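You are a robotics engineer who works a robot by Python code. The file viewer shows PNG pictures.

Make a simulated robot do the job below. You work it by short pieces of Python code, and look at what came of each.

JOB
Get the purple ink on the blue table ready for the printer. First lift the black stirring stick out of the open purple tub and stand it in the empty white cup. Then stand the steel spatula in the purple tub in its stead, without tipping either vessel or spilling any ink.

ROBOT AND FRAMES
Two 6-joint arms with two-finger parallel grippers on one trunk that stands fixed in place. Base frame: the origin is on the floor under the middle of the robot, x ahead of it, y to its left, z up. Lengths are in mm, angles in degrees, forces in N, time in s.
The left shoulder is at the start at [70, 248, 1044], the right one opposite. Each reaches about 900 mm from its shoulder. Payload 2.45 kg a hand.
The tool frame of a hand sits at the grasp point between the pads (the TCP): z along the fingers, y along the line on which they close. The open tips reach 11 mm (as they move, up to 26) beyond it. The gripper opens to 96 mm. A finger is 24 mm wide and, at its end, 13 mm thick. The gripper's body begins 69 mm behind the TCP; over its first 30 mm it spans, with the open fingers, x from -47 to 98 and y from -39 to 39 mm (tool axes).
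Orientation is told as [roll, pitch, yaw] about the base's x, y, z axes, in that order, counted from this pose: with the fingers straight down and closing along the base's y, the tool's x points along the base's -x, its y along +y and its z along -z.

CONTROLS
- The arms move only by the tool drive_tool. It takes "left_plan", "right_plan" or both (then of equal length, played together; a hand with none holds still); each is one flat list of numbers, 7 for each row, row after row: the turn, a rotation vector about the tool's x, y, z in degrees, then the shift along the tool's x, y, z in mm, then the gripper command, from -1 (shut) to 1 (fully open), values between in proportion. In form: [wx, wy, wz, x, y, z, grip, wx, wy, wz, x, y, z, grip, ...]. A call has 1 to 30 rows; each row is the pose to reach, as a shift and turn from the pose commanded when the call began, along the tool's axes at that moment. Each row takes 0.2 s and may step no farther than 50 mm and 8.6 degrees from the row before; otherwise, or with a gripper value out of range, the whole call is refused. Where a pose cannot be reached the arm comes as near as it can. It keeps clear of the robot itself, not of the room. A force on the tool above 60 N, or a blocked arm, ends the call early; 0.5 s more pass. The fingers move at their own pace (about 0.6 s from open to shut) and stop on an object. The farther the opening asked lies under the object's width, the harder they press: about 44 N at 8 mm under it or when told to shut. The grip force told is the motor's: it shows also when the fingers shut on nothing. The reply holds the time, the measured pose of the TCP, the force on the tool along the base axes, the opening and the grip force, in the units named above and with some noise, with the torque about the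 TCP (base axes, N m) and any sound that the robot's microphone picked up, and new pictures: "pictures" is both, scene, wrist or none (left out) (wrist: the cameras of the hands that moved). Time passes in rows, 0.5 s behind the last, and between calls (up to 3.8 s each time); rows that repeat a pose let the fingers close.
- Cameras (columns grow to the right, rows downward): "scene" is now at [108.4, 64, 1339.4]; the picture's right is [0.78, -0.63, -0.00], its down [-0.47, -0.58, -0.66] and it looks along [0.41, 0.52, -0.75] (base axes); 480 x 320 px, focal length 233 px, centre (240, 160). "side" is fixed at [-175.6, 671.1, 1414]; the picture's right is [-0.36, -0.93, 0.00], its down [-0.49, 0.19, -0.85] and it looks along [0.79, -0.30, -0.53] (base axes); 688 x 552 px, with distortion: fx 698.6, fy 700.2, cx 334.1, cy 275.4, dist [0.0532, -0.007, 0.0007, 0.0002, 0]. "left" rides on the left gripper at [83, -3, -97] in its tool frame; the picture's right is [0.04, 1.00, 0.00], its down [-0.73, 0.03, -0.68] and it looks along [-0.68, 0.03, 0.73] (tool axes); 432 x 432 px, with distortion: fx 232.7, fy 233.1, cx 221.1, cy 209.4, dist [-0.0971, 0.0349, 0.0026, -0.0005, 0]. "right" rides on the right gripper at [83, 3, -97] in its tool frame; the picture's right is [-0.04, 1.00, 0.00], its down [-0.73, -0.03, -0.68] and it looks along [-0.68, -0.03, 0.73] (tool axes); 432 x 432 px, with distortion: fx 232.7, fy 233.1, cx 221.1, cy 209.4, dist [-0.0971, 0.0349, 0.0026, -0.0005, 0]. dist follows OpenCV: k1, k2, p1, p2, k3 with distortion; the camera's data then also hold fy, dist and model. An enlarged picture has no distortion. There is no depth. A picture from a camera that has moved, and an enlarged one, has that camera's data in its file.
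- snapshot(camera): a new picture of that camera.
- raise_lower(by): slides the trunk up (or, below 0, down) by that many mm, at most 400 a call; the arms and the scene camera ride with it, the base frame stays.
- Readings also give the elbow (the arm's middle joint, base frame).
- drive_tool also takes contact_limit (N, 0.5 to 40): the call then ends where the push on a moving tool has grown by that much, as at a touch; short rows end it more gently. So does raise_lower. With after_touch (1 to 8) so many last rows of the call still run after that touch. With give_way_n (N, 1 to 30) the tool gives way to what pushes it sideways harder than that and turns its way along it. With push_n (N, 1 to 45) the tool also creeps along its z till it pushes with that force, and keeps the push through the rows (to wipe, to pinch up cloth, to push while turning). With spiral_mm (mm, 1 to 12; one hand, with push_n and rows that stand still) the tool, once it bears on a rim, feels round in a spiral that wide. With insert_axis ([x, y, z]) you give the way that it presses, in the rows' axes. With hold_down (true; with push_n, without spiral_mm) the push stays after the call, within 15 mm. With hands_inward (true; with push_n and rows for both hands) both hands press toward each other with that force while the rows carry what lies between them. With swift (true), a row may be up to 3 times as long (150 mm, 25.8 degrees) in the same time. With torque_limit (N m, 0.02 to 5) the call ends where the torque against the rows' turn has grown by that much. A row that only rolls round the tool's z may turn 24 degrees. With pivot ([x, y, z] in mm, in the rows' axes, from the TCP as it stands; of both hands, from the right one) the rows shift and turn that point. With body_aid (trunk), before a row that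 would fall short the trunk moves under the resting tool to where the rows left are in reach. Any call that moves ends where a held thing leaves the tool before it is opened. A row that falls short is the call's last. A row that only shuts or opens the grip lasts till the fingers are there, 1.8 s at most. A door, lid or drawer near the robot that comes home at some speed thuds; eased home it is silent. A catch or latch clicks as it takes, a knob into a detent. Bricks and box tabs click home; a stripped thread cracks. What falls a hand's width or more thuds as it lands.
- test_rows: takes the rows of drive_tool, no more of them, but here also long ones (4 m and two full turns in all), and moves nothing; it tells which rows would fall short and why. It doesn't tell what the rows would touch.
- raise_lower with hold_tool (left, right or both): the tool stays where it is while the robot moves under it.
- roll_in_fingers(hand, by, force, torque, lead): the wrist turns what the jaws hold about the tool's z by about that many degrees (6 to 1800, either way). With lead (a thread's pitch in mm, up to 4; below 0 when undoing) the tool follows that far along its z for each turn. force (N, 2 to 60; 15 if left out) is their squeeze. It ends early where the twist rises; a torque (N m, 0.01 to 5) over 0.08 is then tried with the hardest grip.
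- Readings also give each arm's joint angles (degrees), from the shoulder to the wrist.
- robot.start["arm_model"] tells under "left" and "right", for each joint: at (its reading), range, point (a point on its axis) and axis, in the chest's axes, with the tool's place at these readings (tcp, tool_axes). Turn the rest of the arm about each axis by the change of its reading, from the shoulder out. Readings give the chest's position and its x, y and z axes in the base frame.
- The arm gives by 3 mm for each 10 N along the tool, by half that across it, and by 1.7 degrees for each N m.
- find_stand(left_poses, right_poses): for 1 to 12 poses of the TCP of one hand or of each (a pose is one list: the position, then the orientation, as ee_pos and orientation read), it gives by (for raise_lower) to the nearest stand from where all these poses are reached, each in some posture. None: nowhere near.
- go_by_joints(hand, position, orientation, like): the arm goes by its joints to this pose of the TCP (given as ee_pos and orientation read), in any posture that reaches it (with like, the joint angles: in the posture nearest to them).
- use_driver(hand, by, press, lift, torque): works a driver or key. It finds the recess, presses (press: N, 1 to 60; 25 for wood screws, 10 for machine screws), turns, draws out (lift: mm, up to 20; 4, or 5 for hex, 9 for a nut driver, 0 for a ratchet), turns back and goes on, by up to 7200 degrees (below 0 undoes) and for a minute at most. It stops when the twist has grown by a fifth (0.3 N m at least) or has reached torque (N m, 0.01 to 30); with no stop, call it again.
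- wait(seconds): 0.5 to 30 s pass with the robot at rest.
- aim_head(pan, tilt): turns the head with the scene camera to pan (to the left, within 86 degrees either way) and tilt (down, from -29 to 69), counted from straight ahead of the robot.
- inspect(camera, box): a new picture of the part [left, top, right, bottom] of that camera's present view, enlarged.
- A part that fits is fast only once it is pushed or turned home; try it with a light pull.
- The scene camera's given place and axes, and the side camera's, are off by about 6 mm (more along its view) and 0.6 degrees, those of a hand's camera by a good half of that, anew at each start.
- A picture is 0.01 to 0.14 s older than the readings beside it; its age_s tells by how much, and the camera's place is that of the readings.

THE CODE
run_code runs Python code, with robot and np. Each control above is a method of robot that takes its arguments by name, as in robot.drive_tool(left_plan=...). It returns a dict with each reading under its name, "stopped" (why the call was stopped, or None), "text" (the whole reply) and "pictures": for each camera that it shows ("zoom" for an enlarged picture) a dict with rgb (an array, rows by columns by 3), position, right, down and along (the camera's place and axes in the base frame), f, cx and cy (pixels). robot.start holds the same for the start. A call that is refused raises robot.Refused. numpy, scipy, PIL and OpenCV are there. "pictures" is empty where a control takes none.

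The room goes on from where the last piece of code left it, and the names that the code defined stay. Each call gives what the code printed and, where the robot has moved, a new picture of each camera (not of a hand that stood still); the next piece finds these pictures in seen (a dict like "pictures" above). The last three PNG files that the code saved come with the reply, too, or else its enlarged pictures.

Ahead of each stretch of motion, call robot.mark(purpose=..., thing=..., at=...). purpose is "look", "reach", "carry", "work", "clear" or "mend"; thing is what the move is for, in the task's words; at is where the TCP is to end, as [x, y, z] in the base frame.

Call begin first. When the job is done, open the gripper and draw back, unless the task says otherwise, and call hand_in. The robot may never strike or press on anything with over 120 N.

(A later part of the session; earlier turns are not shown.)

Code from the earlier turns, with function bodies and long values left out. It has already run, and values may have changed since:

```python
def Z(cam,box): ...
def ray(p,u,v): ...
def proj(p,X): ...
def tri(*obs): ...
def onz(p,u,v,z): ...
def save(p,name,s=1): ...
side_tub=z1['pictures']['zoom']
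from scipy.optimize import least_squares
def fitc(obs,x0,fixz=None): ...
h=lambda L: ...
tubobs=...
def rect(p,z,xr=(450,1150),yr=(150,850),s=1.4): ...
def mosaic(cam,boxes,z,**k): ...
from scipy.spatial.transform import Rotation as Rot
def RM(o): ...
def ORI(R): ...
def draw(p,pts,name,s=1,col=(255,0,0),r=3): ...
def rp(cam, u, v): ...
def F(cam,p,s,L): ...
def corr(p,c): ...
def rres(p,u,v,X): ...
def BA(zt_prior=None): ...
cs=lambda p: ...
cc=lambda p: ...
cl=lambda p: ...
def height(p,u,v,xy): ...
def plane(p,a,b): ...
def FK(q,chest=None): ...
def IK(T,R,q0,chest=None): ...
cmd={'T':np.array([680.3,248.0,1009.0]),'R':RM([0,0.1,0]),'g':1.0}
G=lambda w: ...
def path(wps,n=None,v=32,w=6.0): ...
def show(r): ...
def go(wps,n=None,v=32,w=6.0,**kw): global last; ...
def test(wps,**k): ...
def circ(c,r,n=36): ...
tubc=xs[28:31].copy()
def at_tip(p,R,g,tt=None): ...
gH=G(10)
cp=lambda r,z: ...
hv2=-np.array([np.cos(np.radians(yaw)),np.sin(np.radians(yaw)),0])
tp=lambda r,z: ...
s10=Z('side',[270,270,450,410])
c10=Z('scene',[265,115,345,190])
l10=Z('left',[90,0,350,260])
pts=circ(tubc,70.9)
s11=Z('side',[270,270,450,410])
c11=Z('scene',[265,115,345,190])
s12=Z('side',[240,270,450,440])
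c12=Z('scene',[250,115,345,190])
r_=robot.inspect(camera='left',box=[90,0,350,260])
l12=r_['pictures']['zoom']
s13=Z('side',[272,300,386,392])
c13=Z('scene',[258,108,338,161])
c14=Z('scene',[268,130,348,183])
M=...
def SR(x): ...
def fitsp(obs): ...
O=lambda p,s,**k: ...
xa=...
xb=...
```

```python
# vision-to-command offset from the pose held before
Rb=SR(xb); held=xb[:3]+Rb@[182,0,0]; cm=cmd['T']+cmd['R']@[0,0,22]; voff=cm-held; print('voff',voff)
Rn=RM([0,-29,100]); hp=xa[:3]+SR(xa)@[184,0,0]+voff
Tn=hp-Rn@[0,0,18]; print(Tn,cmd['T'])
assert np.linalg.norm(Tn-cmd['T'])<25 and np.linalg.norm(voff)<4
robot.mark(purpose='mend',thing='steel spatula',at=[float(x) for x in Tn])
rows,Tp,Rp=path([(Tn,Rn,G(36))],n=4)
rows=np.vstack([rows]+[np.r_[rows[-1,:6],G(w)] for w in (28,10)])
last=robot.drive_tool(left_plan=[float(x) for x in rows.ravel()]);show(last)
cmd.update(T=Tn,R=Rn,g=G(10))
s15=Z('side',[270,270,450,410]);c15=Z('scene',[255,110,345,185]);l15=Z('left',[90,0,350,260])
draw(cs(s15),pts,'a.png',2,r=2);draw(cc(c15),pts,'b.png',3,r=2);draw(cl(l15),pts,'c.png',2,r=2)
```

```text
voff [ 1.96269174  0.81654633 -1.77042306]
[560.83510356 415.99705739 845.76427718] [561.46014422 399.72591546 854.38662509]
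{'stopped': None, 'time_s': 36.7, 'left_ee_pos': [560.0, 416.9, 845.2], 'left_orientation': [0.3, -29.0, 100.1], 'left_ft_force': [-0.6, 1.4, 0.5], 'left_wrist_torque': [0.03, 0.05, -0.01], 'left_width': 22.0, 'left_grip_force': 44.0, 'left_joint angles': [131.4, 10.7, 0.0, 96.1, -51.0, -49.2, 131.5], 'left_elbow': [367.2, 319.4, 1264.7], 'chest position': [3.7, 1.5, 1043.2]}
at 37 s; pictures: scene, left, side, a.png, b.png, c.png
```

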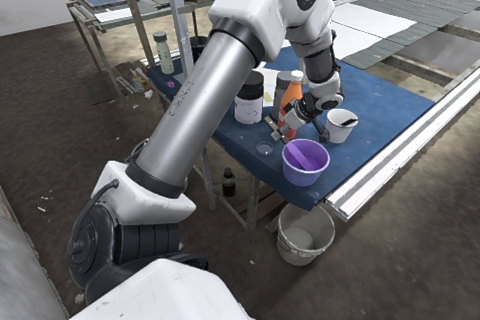

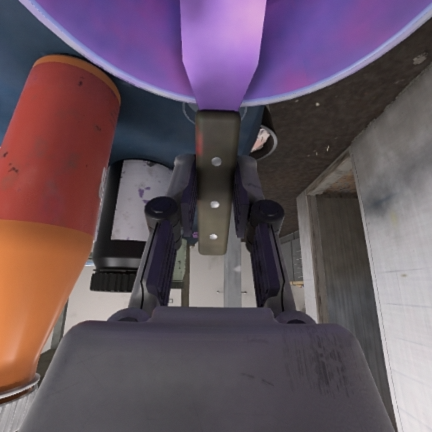

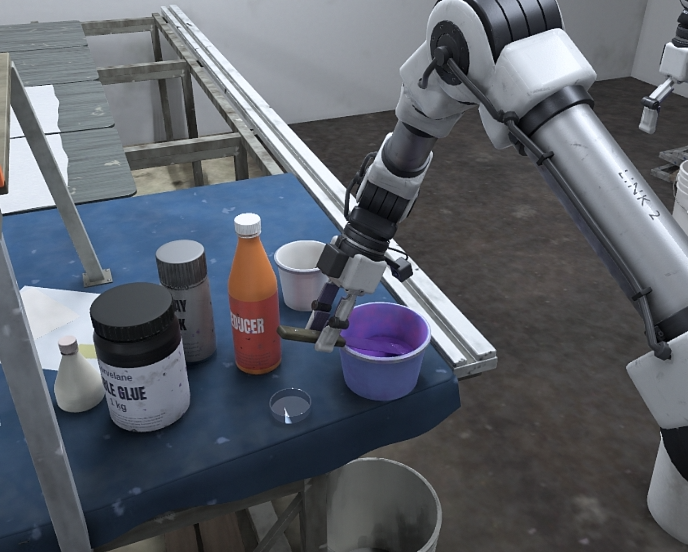

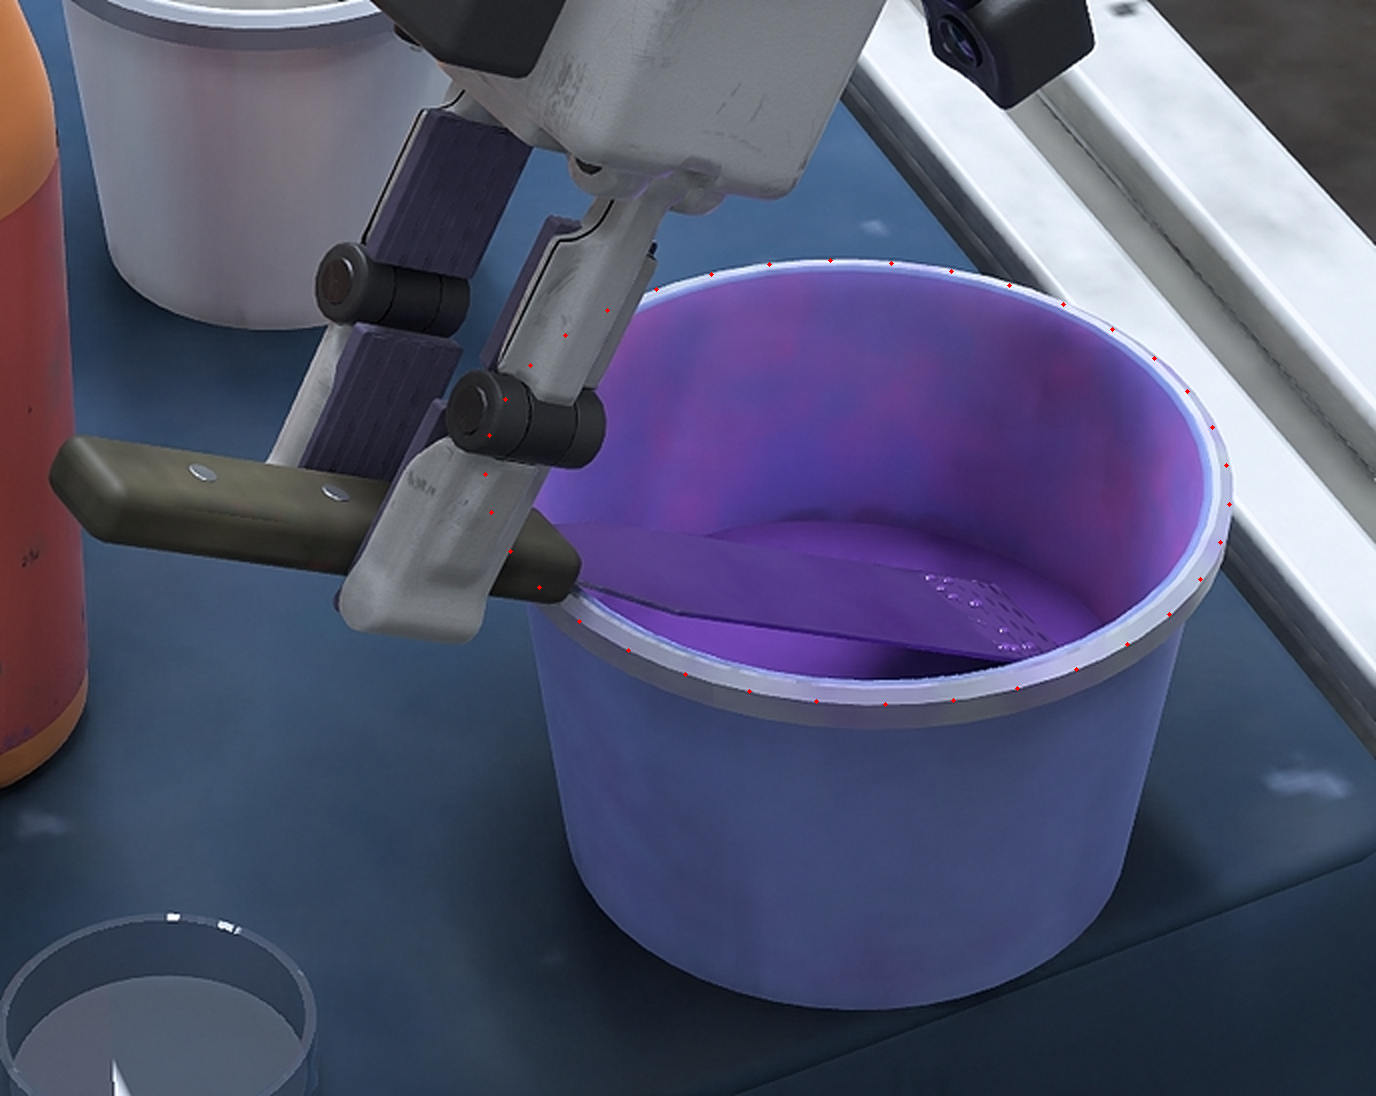

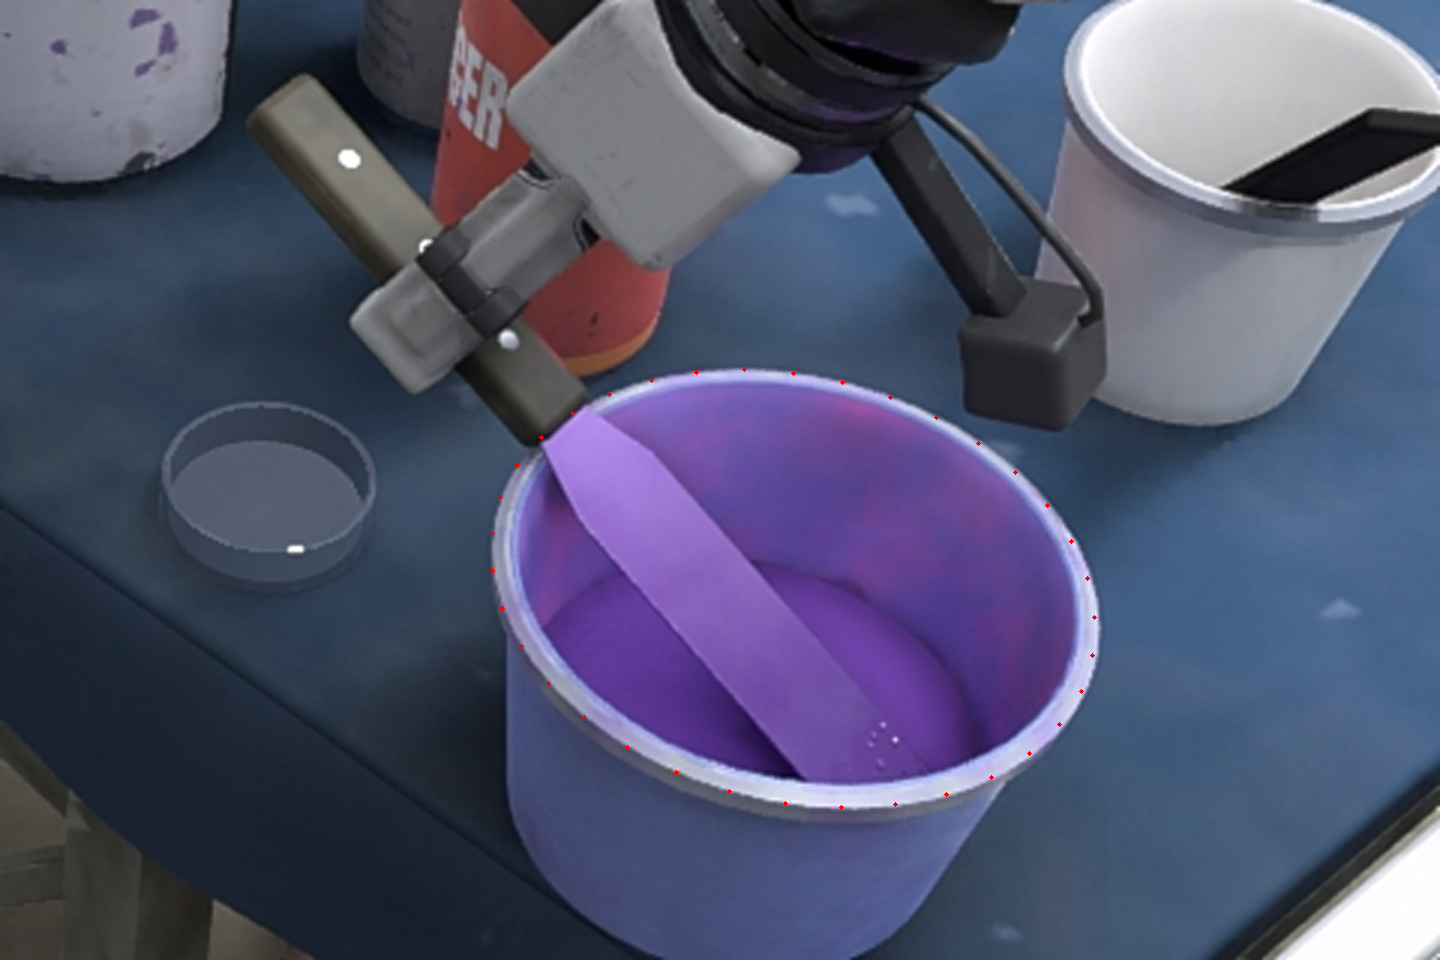

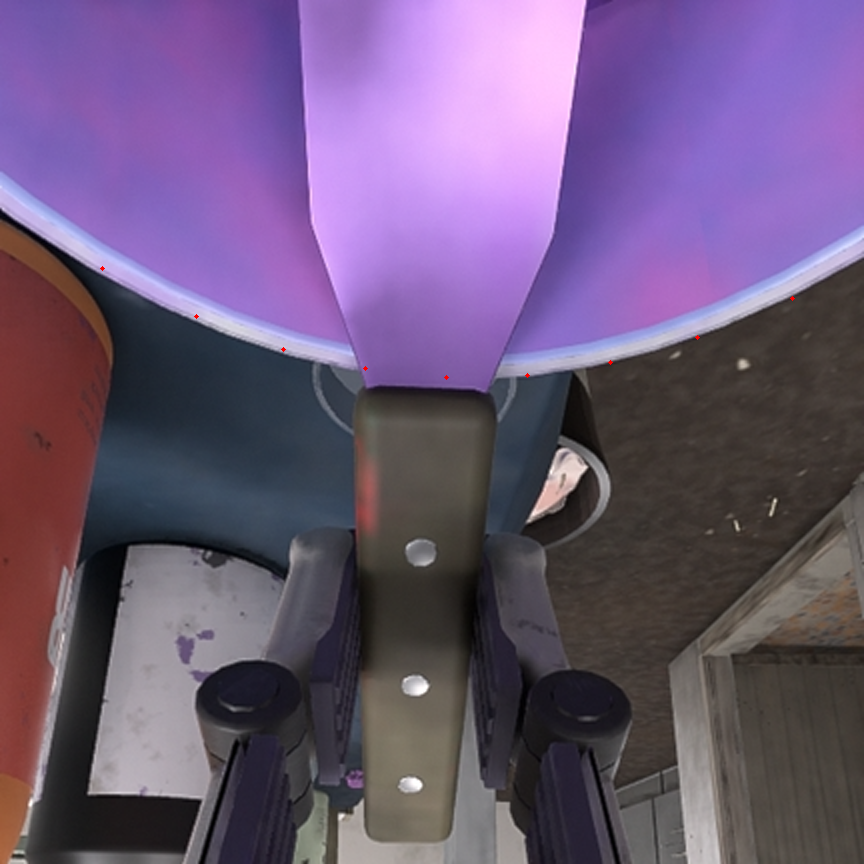

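```python
xc=fitsp(O(cs(s15),2,r3=(203,473),r2=(335,493),sn=(680,610))+O(cc(c15),3,r3=(349,158),r1=(508,340),sn=(585,527),sf=(653,451),nn=(544,445),nf=(587,405))+O(cl(l15),2,r1=(420,553),r2=(415,685),r3=(411,785),sf=(312,221),sn=(553,233),nf=(367,386),nn=(488,391)))
voff2=np.array([1.6,-0.3,-1.0])
stip2=cmd['R'].T@(xc[:3]+voff2-cmd['T']);edge2=cmd['R'].T@(xc[:3]+SR(xc)@[143,0,-6]+voff2-cmd['T']);dth=29-xc[4];print(stip2,edge2,dth)
lat=np.cross([0,0,1],hv2)
def SP(r,z,th,l=0.8): return at_tip(np.r_[tubc[:2],z]+hv2*r+lat*l+voff2,RM([0,-(th+dth),100]),gH,stip2)
rad=lambda X:(round(float((X[:2]-tubc[:2])@hv2[:2]),1),round(float((X-tubc)@lat),1),round(float(X[2]),1))
wp=[SP(53.5,739,33),SP(51.5,727,39.5)]
rows,Tp,Rp=path(wp,n=9)
for t,r in zip(Tp,Rp): print(rad(t+r@stip2-voff2),rad(t+r@edge2-voff2))
```

```text
[585.5 264.4 743.8  -0.   28.5  99.6] res 2.0 tip (57.1, 2.0, 743.8) handle front low (-71.5, 2.9, 806.7) neck (-66.0, 2.9, 810.6)
[184.69099373   0.46387529  15.29887019] [41.75512852 -0.4042848  22.61902976] 0.5296280188578706
(56.7, 1.9, 743.5) (-71.4, 2.8, 807.3)
(55.6, 1.5, 742.6) (-71.1, 2.4, 809.0)
(54.4, 1.1, 741.0) (-70.5, 2.0, 810.8)
(53.4, 0.8, 738.7) (-69.6, 1.6, 811.9)
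(52.5, 0.5, 736.0) (-68.3, 1.4, 812.7)
(52.0, 0.5, 733.3) (-66.8, 1.3, 813.2)
(51.6, 0.6, 730.4) (-64.9, 1.5, 813.5)
(51.5, 0.7, 727.9) (-63.2, 1.6, 813.4)
(51.5, 0.8, 727.0) (-62.7, 1.7, 813.3)
at 37 s; pictures: none, as the robot has not moved
```

```python
wp=[SP(54,739,33),SP(52.3,727.5,39.3)]
robot.mark(purpose='mend',thing='steel spatula',at=[float(x) for x in SP(54,725,37.2)[0]])
go(wp,n=9,contact_limit=4)
def views():
    global s16,c16,l16
    s16=Z('side',[270,270,450,410]);c16=Z('scene',[255,110,345,185]);l16=Z('left',[90,0,350,260])
    draw(cs(s16),pts,'a.png',2,r=2);draw(cc(c16),pts,'b.png',3,r=2);draw(cl(l16),pts,'c.png',2,r=2)
def kin(r):
    t=np.array(r['left_ee_pos']);R=RM(r['left_orientation']);print('tip',rad(t+R@stip2-voff2),'edge',rad(t+R@edge2-voff2))
kin(last);views()
sn=robot.snapshot(camera='left');print([k for k in sn])
```

```text
{'stopped': None, 'time_s': 39.0, 'left_ee_pos': [560.7, 399.6, 856.7], 'left_orientation': [0.1, -39.6, 100.0], 'left_ft_force': [0.0, 0.8, -1.0], 'left_wrist_torque': [0.0, 0.01, 0.0], 'left_width': 22.0, 'left_grip_force': 43.8, 'left_joint angles': [129.6, 3.2, 0.0, 95.6, -53.6, -54.9, 138.1], 'left_elbow': [379.4, 270.2, 1258.5], 'chest position': [4.0, 1.1, 1043.2]}
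tip (51.6, -1.0, 728.2) edge (-63.2, -0.1, 813.7)
['stopped', 'text', 'taken', 'pictures']
at 39 s; pictures: scene, left, side, a.png, b.png, c.png
```

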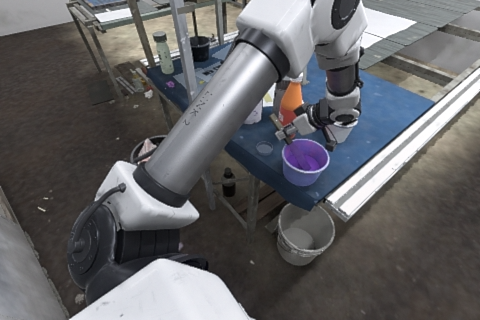

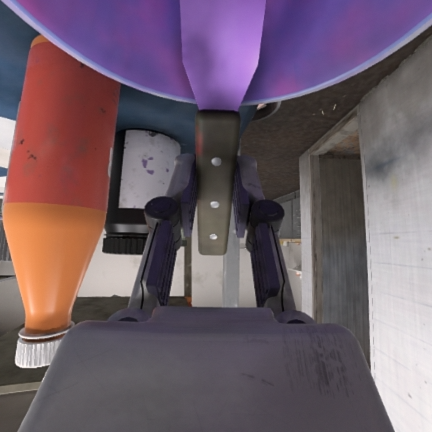

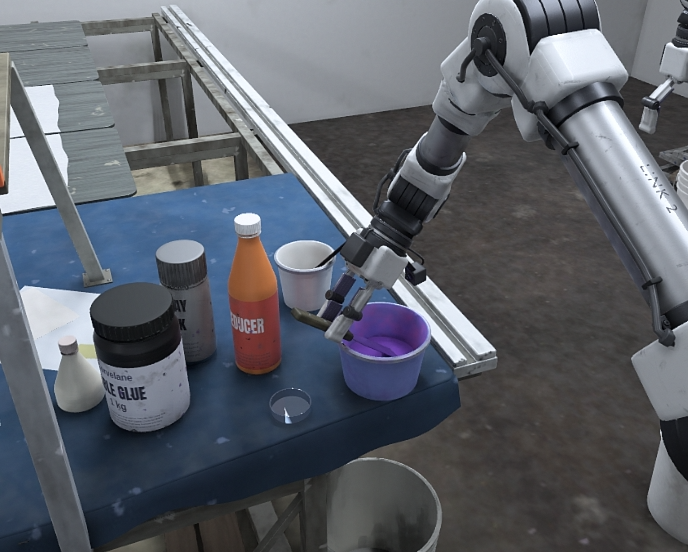

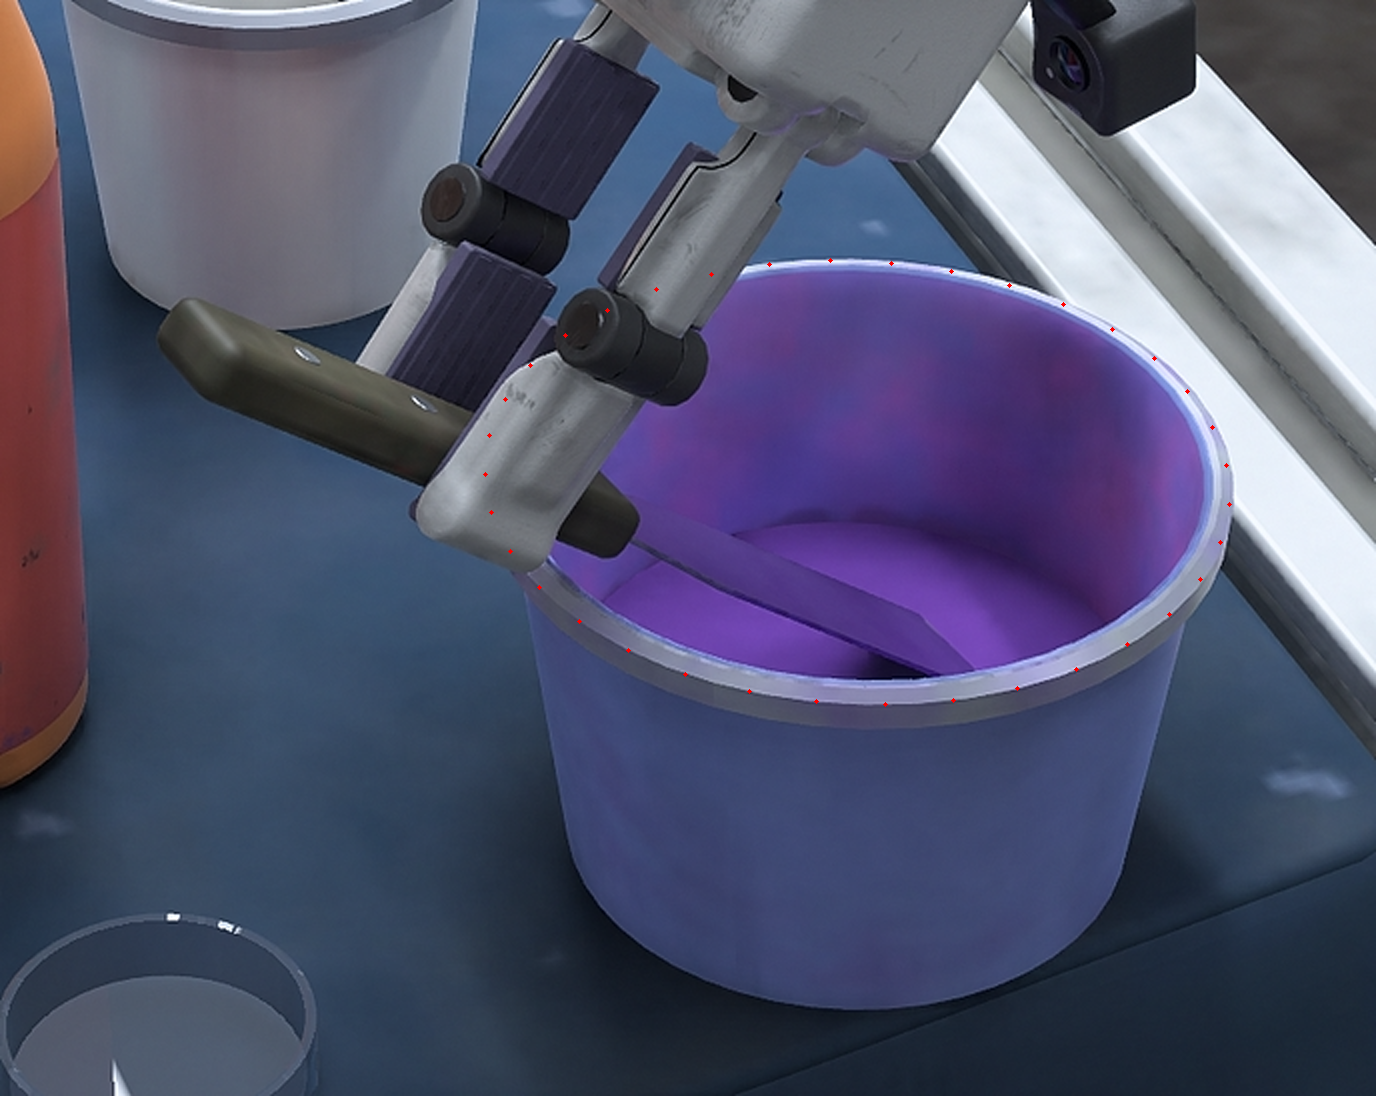

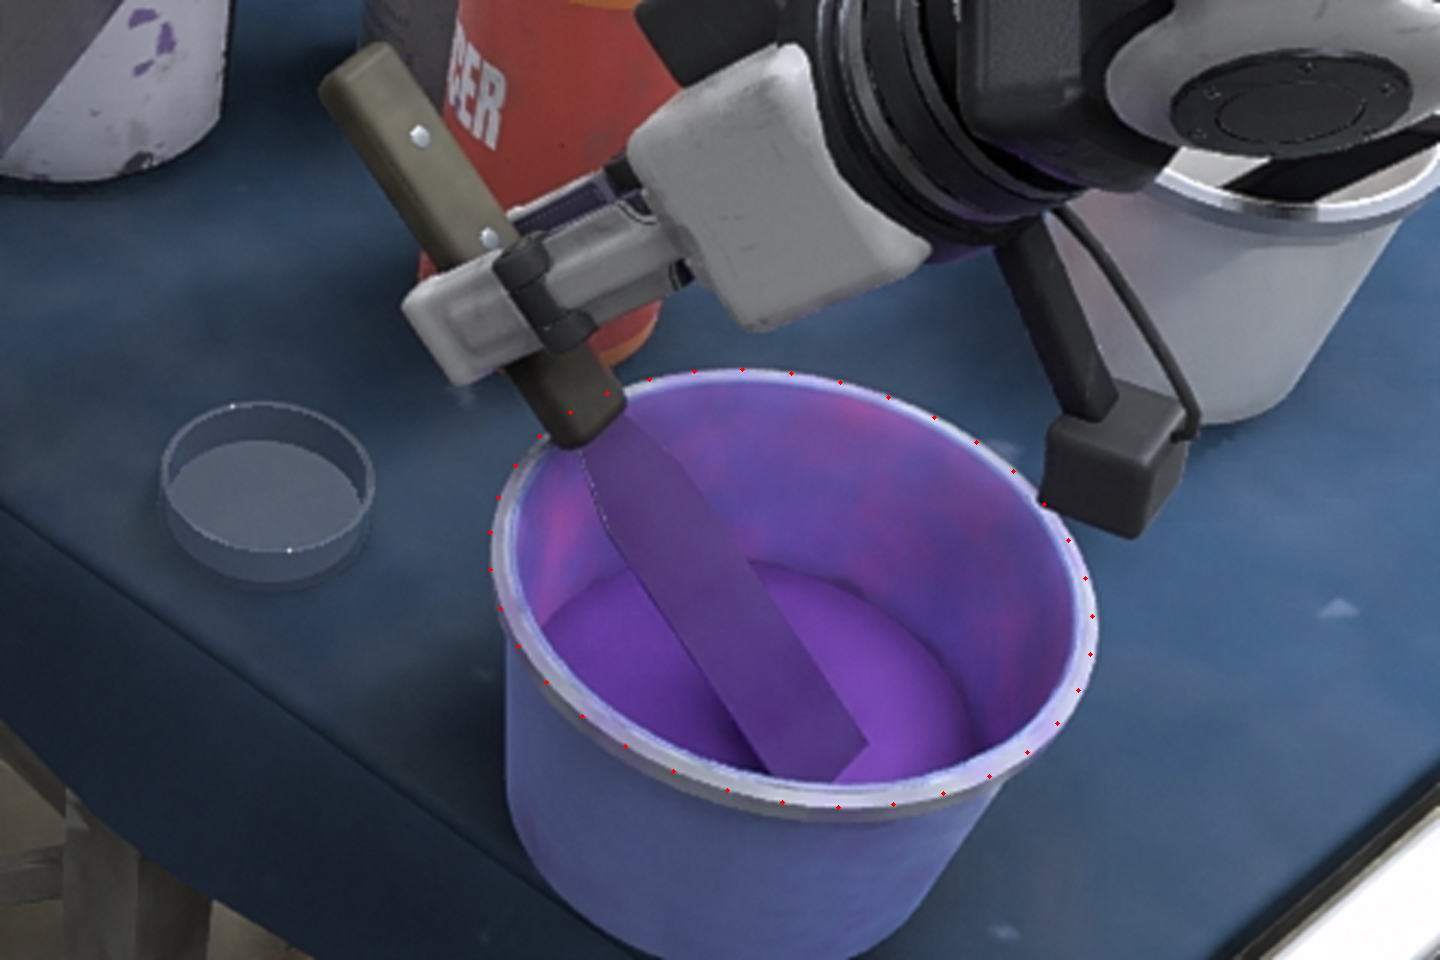

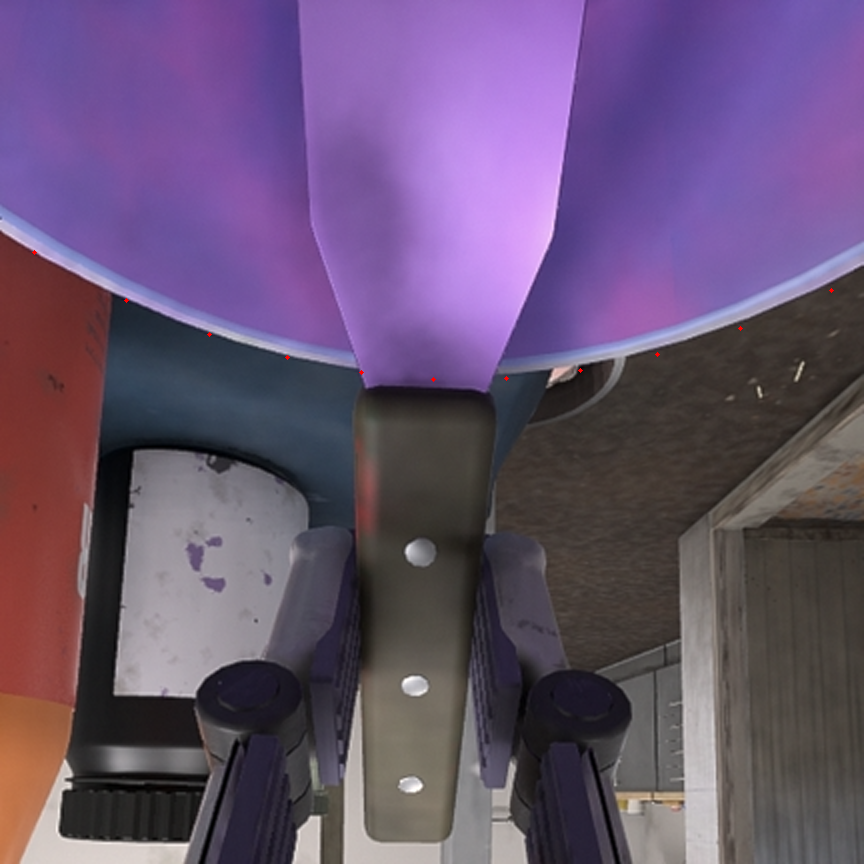

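```python
LH=dict(r1=(420,552),r2=(415,685),r3=(411,785),sf=(312,221),sn=(553,233),nf=(367,386),nn=(488,391))
xd=fitsp(O(cs(s16),2,r3=(307,355),r2=(425,402),sn=(724,592))+O(cc(c16),3,r3=(419,135),r2=(489,238),sn=(610,534),sf=(680,459),nn=(580,448),nf=(624,408))+O(cl(l16),2,**LH))
wp=[SP(55.3,724.7,38.7,l=1.8)]
go(wp,n=6,contact_limit=2.0);kin(last);print(wp[0][0]);views()
```

```text
[583.6 268.2 727.6  -0.7  39.3  99.7] res 1.6 tip (53.0, 0.8, 727.6) handle front low (-61.4, 1.6, 813.6) neck (-55.3, 1.5, 816.3)
time_s: 40.7
left_ee_pos: [560.9, 398.2, 854.1]
left_orientation: [-0.4, -39.3, 100.3]
left_ft_force: [-0.1, -0.1, -1.2]
left_wrist_torque: [-0.01, -0.01, -0.01]
left_width: 22.0
left_grip_force: 44.2
left_joint angles: [129.3, 3.1, 0.0, 95.5, -53.7, -54.5, 138.5]
left_elbow: [379.0, 269.8, 1256.6]
right_ee_pos: [679.7, -248.9, 1011.5]
right_orientation: [-0.2, 0.2, -0.1]
right_ft_force: [0.5, -0.2, -1.2]
right_wrist_torque: [0.01, 0.0, -0.02]
right_width: 96.2
right_grip_force: 0.1
right_joint angles: [132.8, 0.0, 0.0, 58.8, -0.1, -73.8, 0.1]
right_elbow: [365.5, -246.6, 1278.6]
left joints allow a turn about the tool's z of: [310.0, -30.0]
trunk travel left (down, up): [-529.0, 311.0]
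chest position: [3.8, 1.1, 1043.2]
chest axes: [[1.0, -0.0001, -0.0046], [0.0001, 1.0, -0.0002], [0.0046, 0.0002, 1.0]]
head pan, tilt: [51.0, 48.3]
stopped in row 6 (left hand): the force on the tool changed by as much as was asked; the commanded pose now lies on the row's line, as far along as the tool got
tip (53.7, -0.2, 726.3) edge (-61.5, 0.1, 811.2)
[563.88623542 397.2697504  852.35488885]
at 41 s; pictures: scene, side, a.png, b.png, c.png
```

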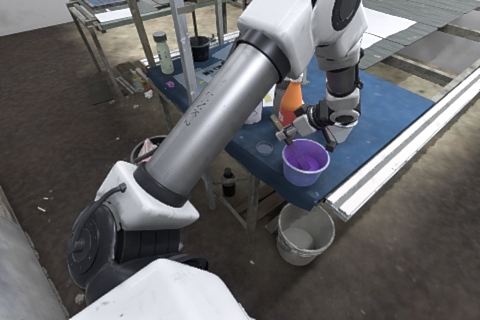

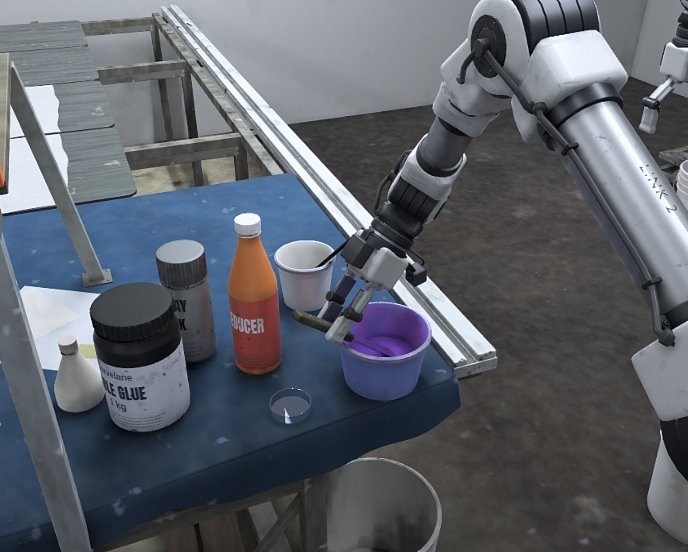

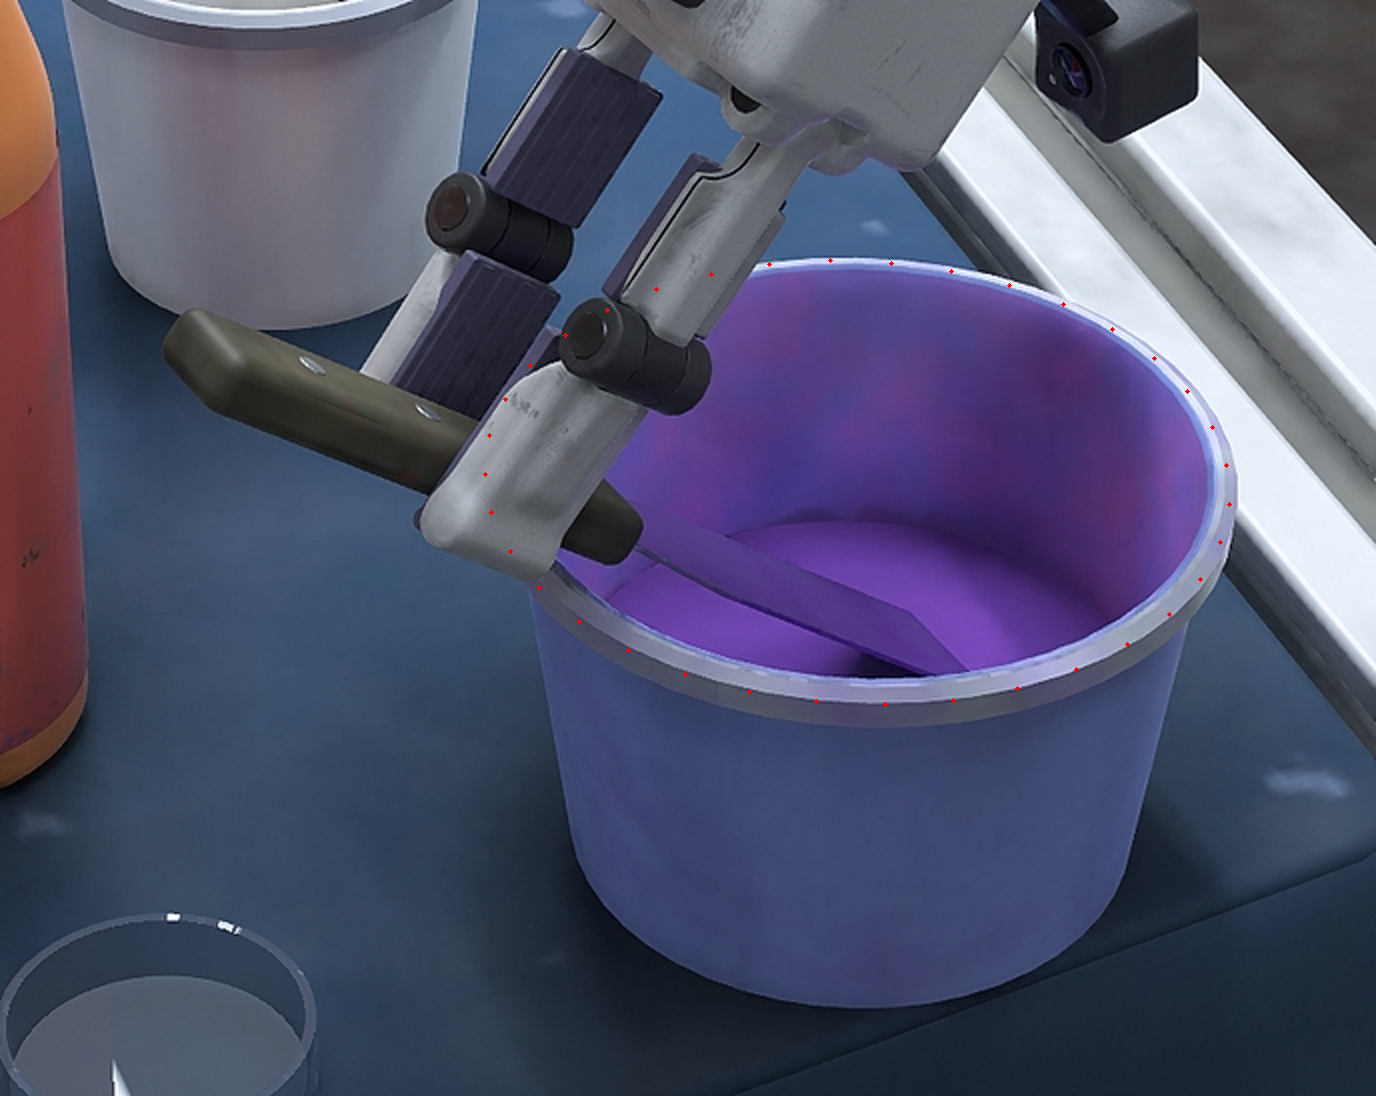

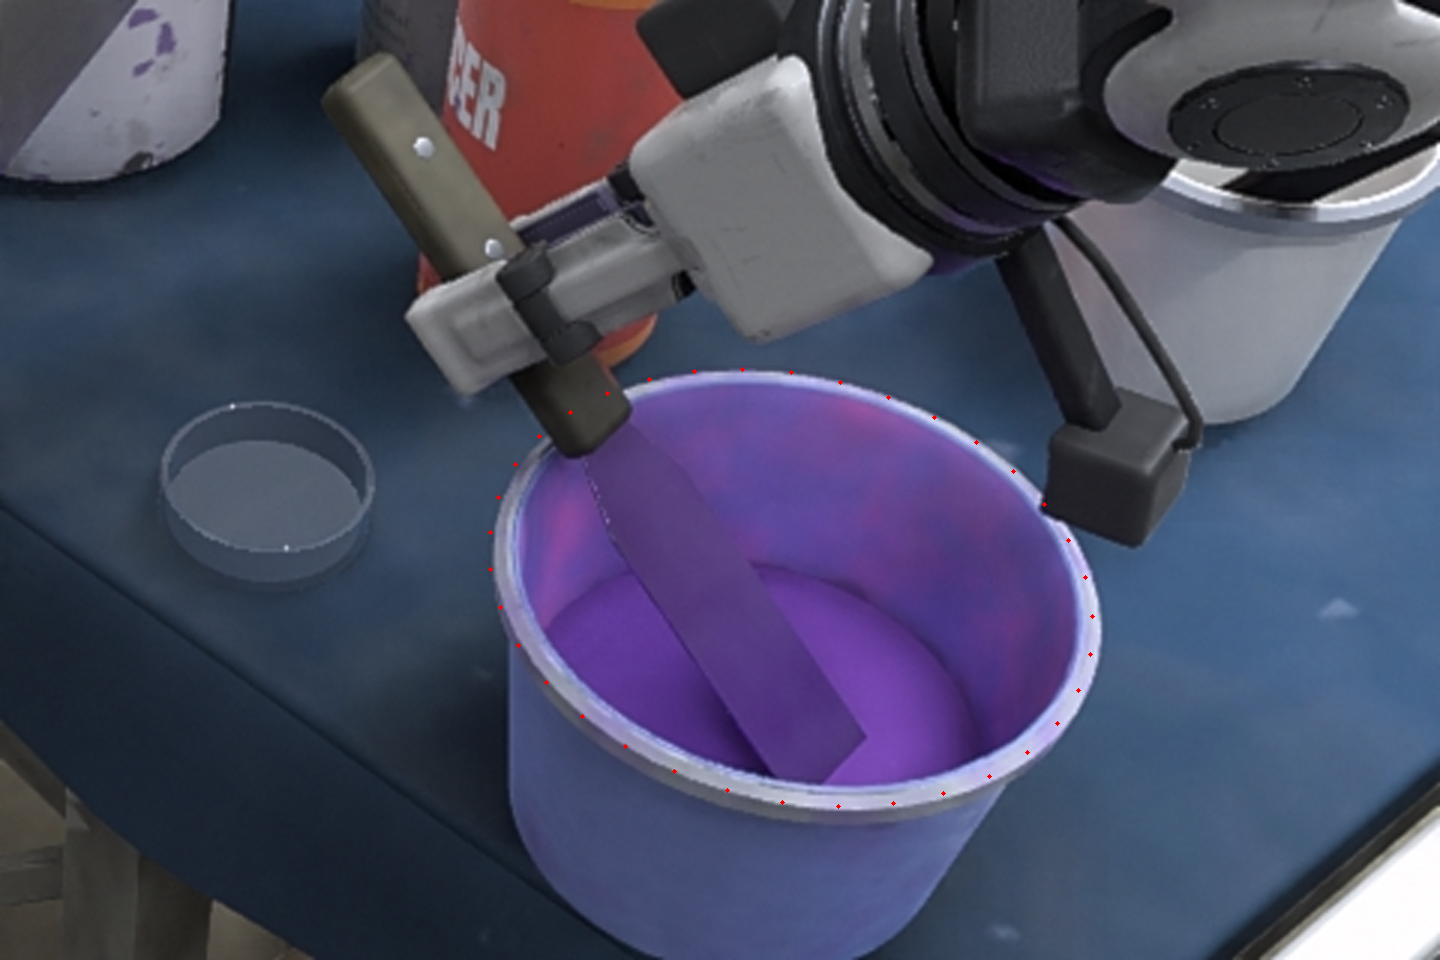

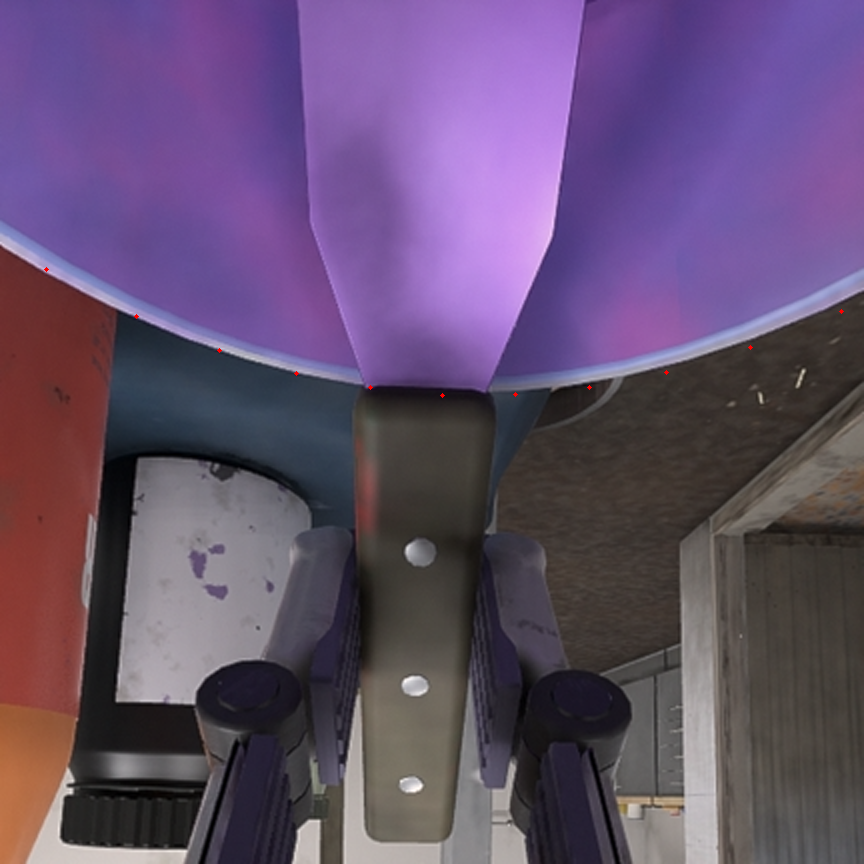

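```python
xe=fitsp(O(cs(s16),2,r3=(312,365),r2=(428,411),sn=(728,598))+O(cc(c16),3,r3=(424,146),r2=(493,248),sn=(614,542),sf=(686,467),nn=(585,456),nf=(629,417))+O(cl(l16),2,**LH))
def rel(dr,dz,dth):
    tip=cmd['T']+cmd['R']@stip2+hv2*dr+[0,0,dz]
    o=ORI(cmd['R']);o[1]-=dth
    return at_tip(tip,RM(o),gH,stip2)
w_=rel(-0.2,-2.2,-1.6);print(w_[0]-cmd['T'],ORI(w_[1]))
go([w_],n=7,contact_limit=2.5);kin(last);views()
```

```text
[585.5 266.8 725.7  -1.6  39.   99.9] res 1.7 tip (54.7, 2.4, 725.7) handle front low (-60.1, 2.8, 811.1) neck (-54.0, 2.7, 813.8)
[-0.66857362  3.68477971 -5.97021101] [ -0.4 -37.7 100.3]
time_s: 42.5
left_ee_pos: [561.6, 399.5, 849.9]
left_orientation: [0.0, -38.5, 100.1]
left_ft_force: [-0.4, 0.3, 0.2]
left_wrist_torque: [0.03, 0.04, -0.02]
left_width: 22.0
left_grip_force: 44.0
left_joint angles: [129.1, 3.7, 0.0, 95.3, -53.4, -54.0, 137.9]
left_elbow: [381.0, 273.7, 1255.4]
right_ee_pos: [679.8, -248.5, 1011.5]
right_orientation: [-0.2, 0.2, -0.1]
right_ft_force: [-0.1, -0.4, 0.6]
right_wrist_torque: [0.0, -0.03, -0.03]
right_width: 96.2
right_grip_force: 0.2
right_joint angles: [132.7, 0.0, 0.0, 58.8, -0.1, -73.8, 0.1]
right_elbow: [368.0, -249.5, 1276.6]
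left joints allow a turn about the tool's z of: [310.0, -30.0]
trunk travel left (down, up): [-529.0, 311.0]
chest position: [3.7, 1.2, 1043.2]
chest axes: [[1.0, 0.0, -0.0045], [0.0, 1.0, -0.0003], [0.0045, 0.0003, 1.0]]
head pan, tilt: [51.0, 48.3]
stopped in row 6 (left hand): the force on the tool changed by as much as was asked; the commanded pose now lies on the row's line, as far along as the tool got
tip (54.3, 0.2, 724.0) edge (-62.1, 0.8, 807.2)
at 42 s; pictures: scene, left, side, a.png, b.png, c.png
```

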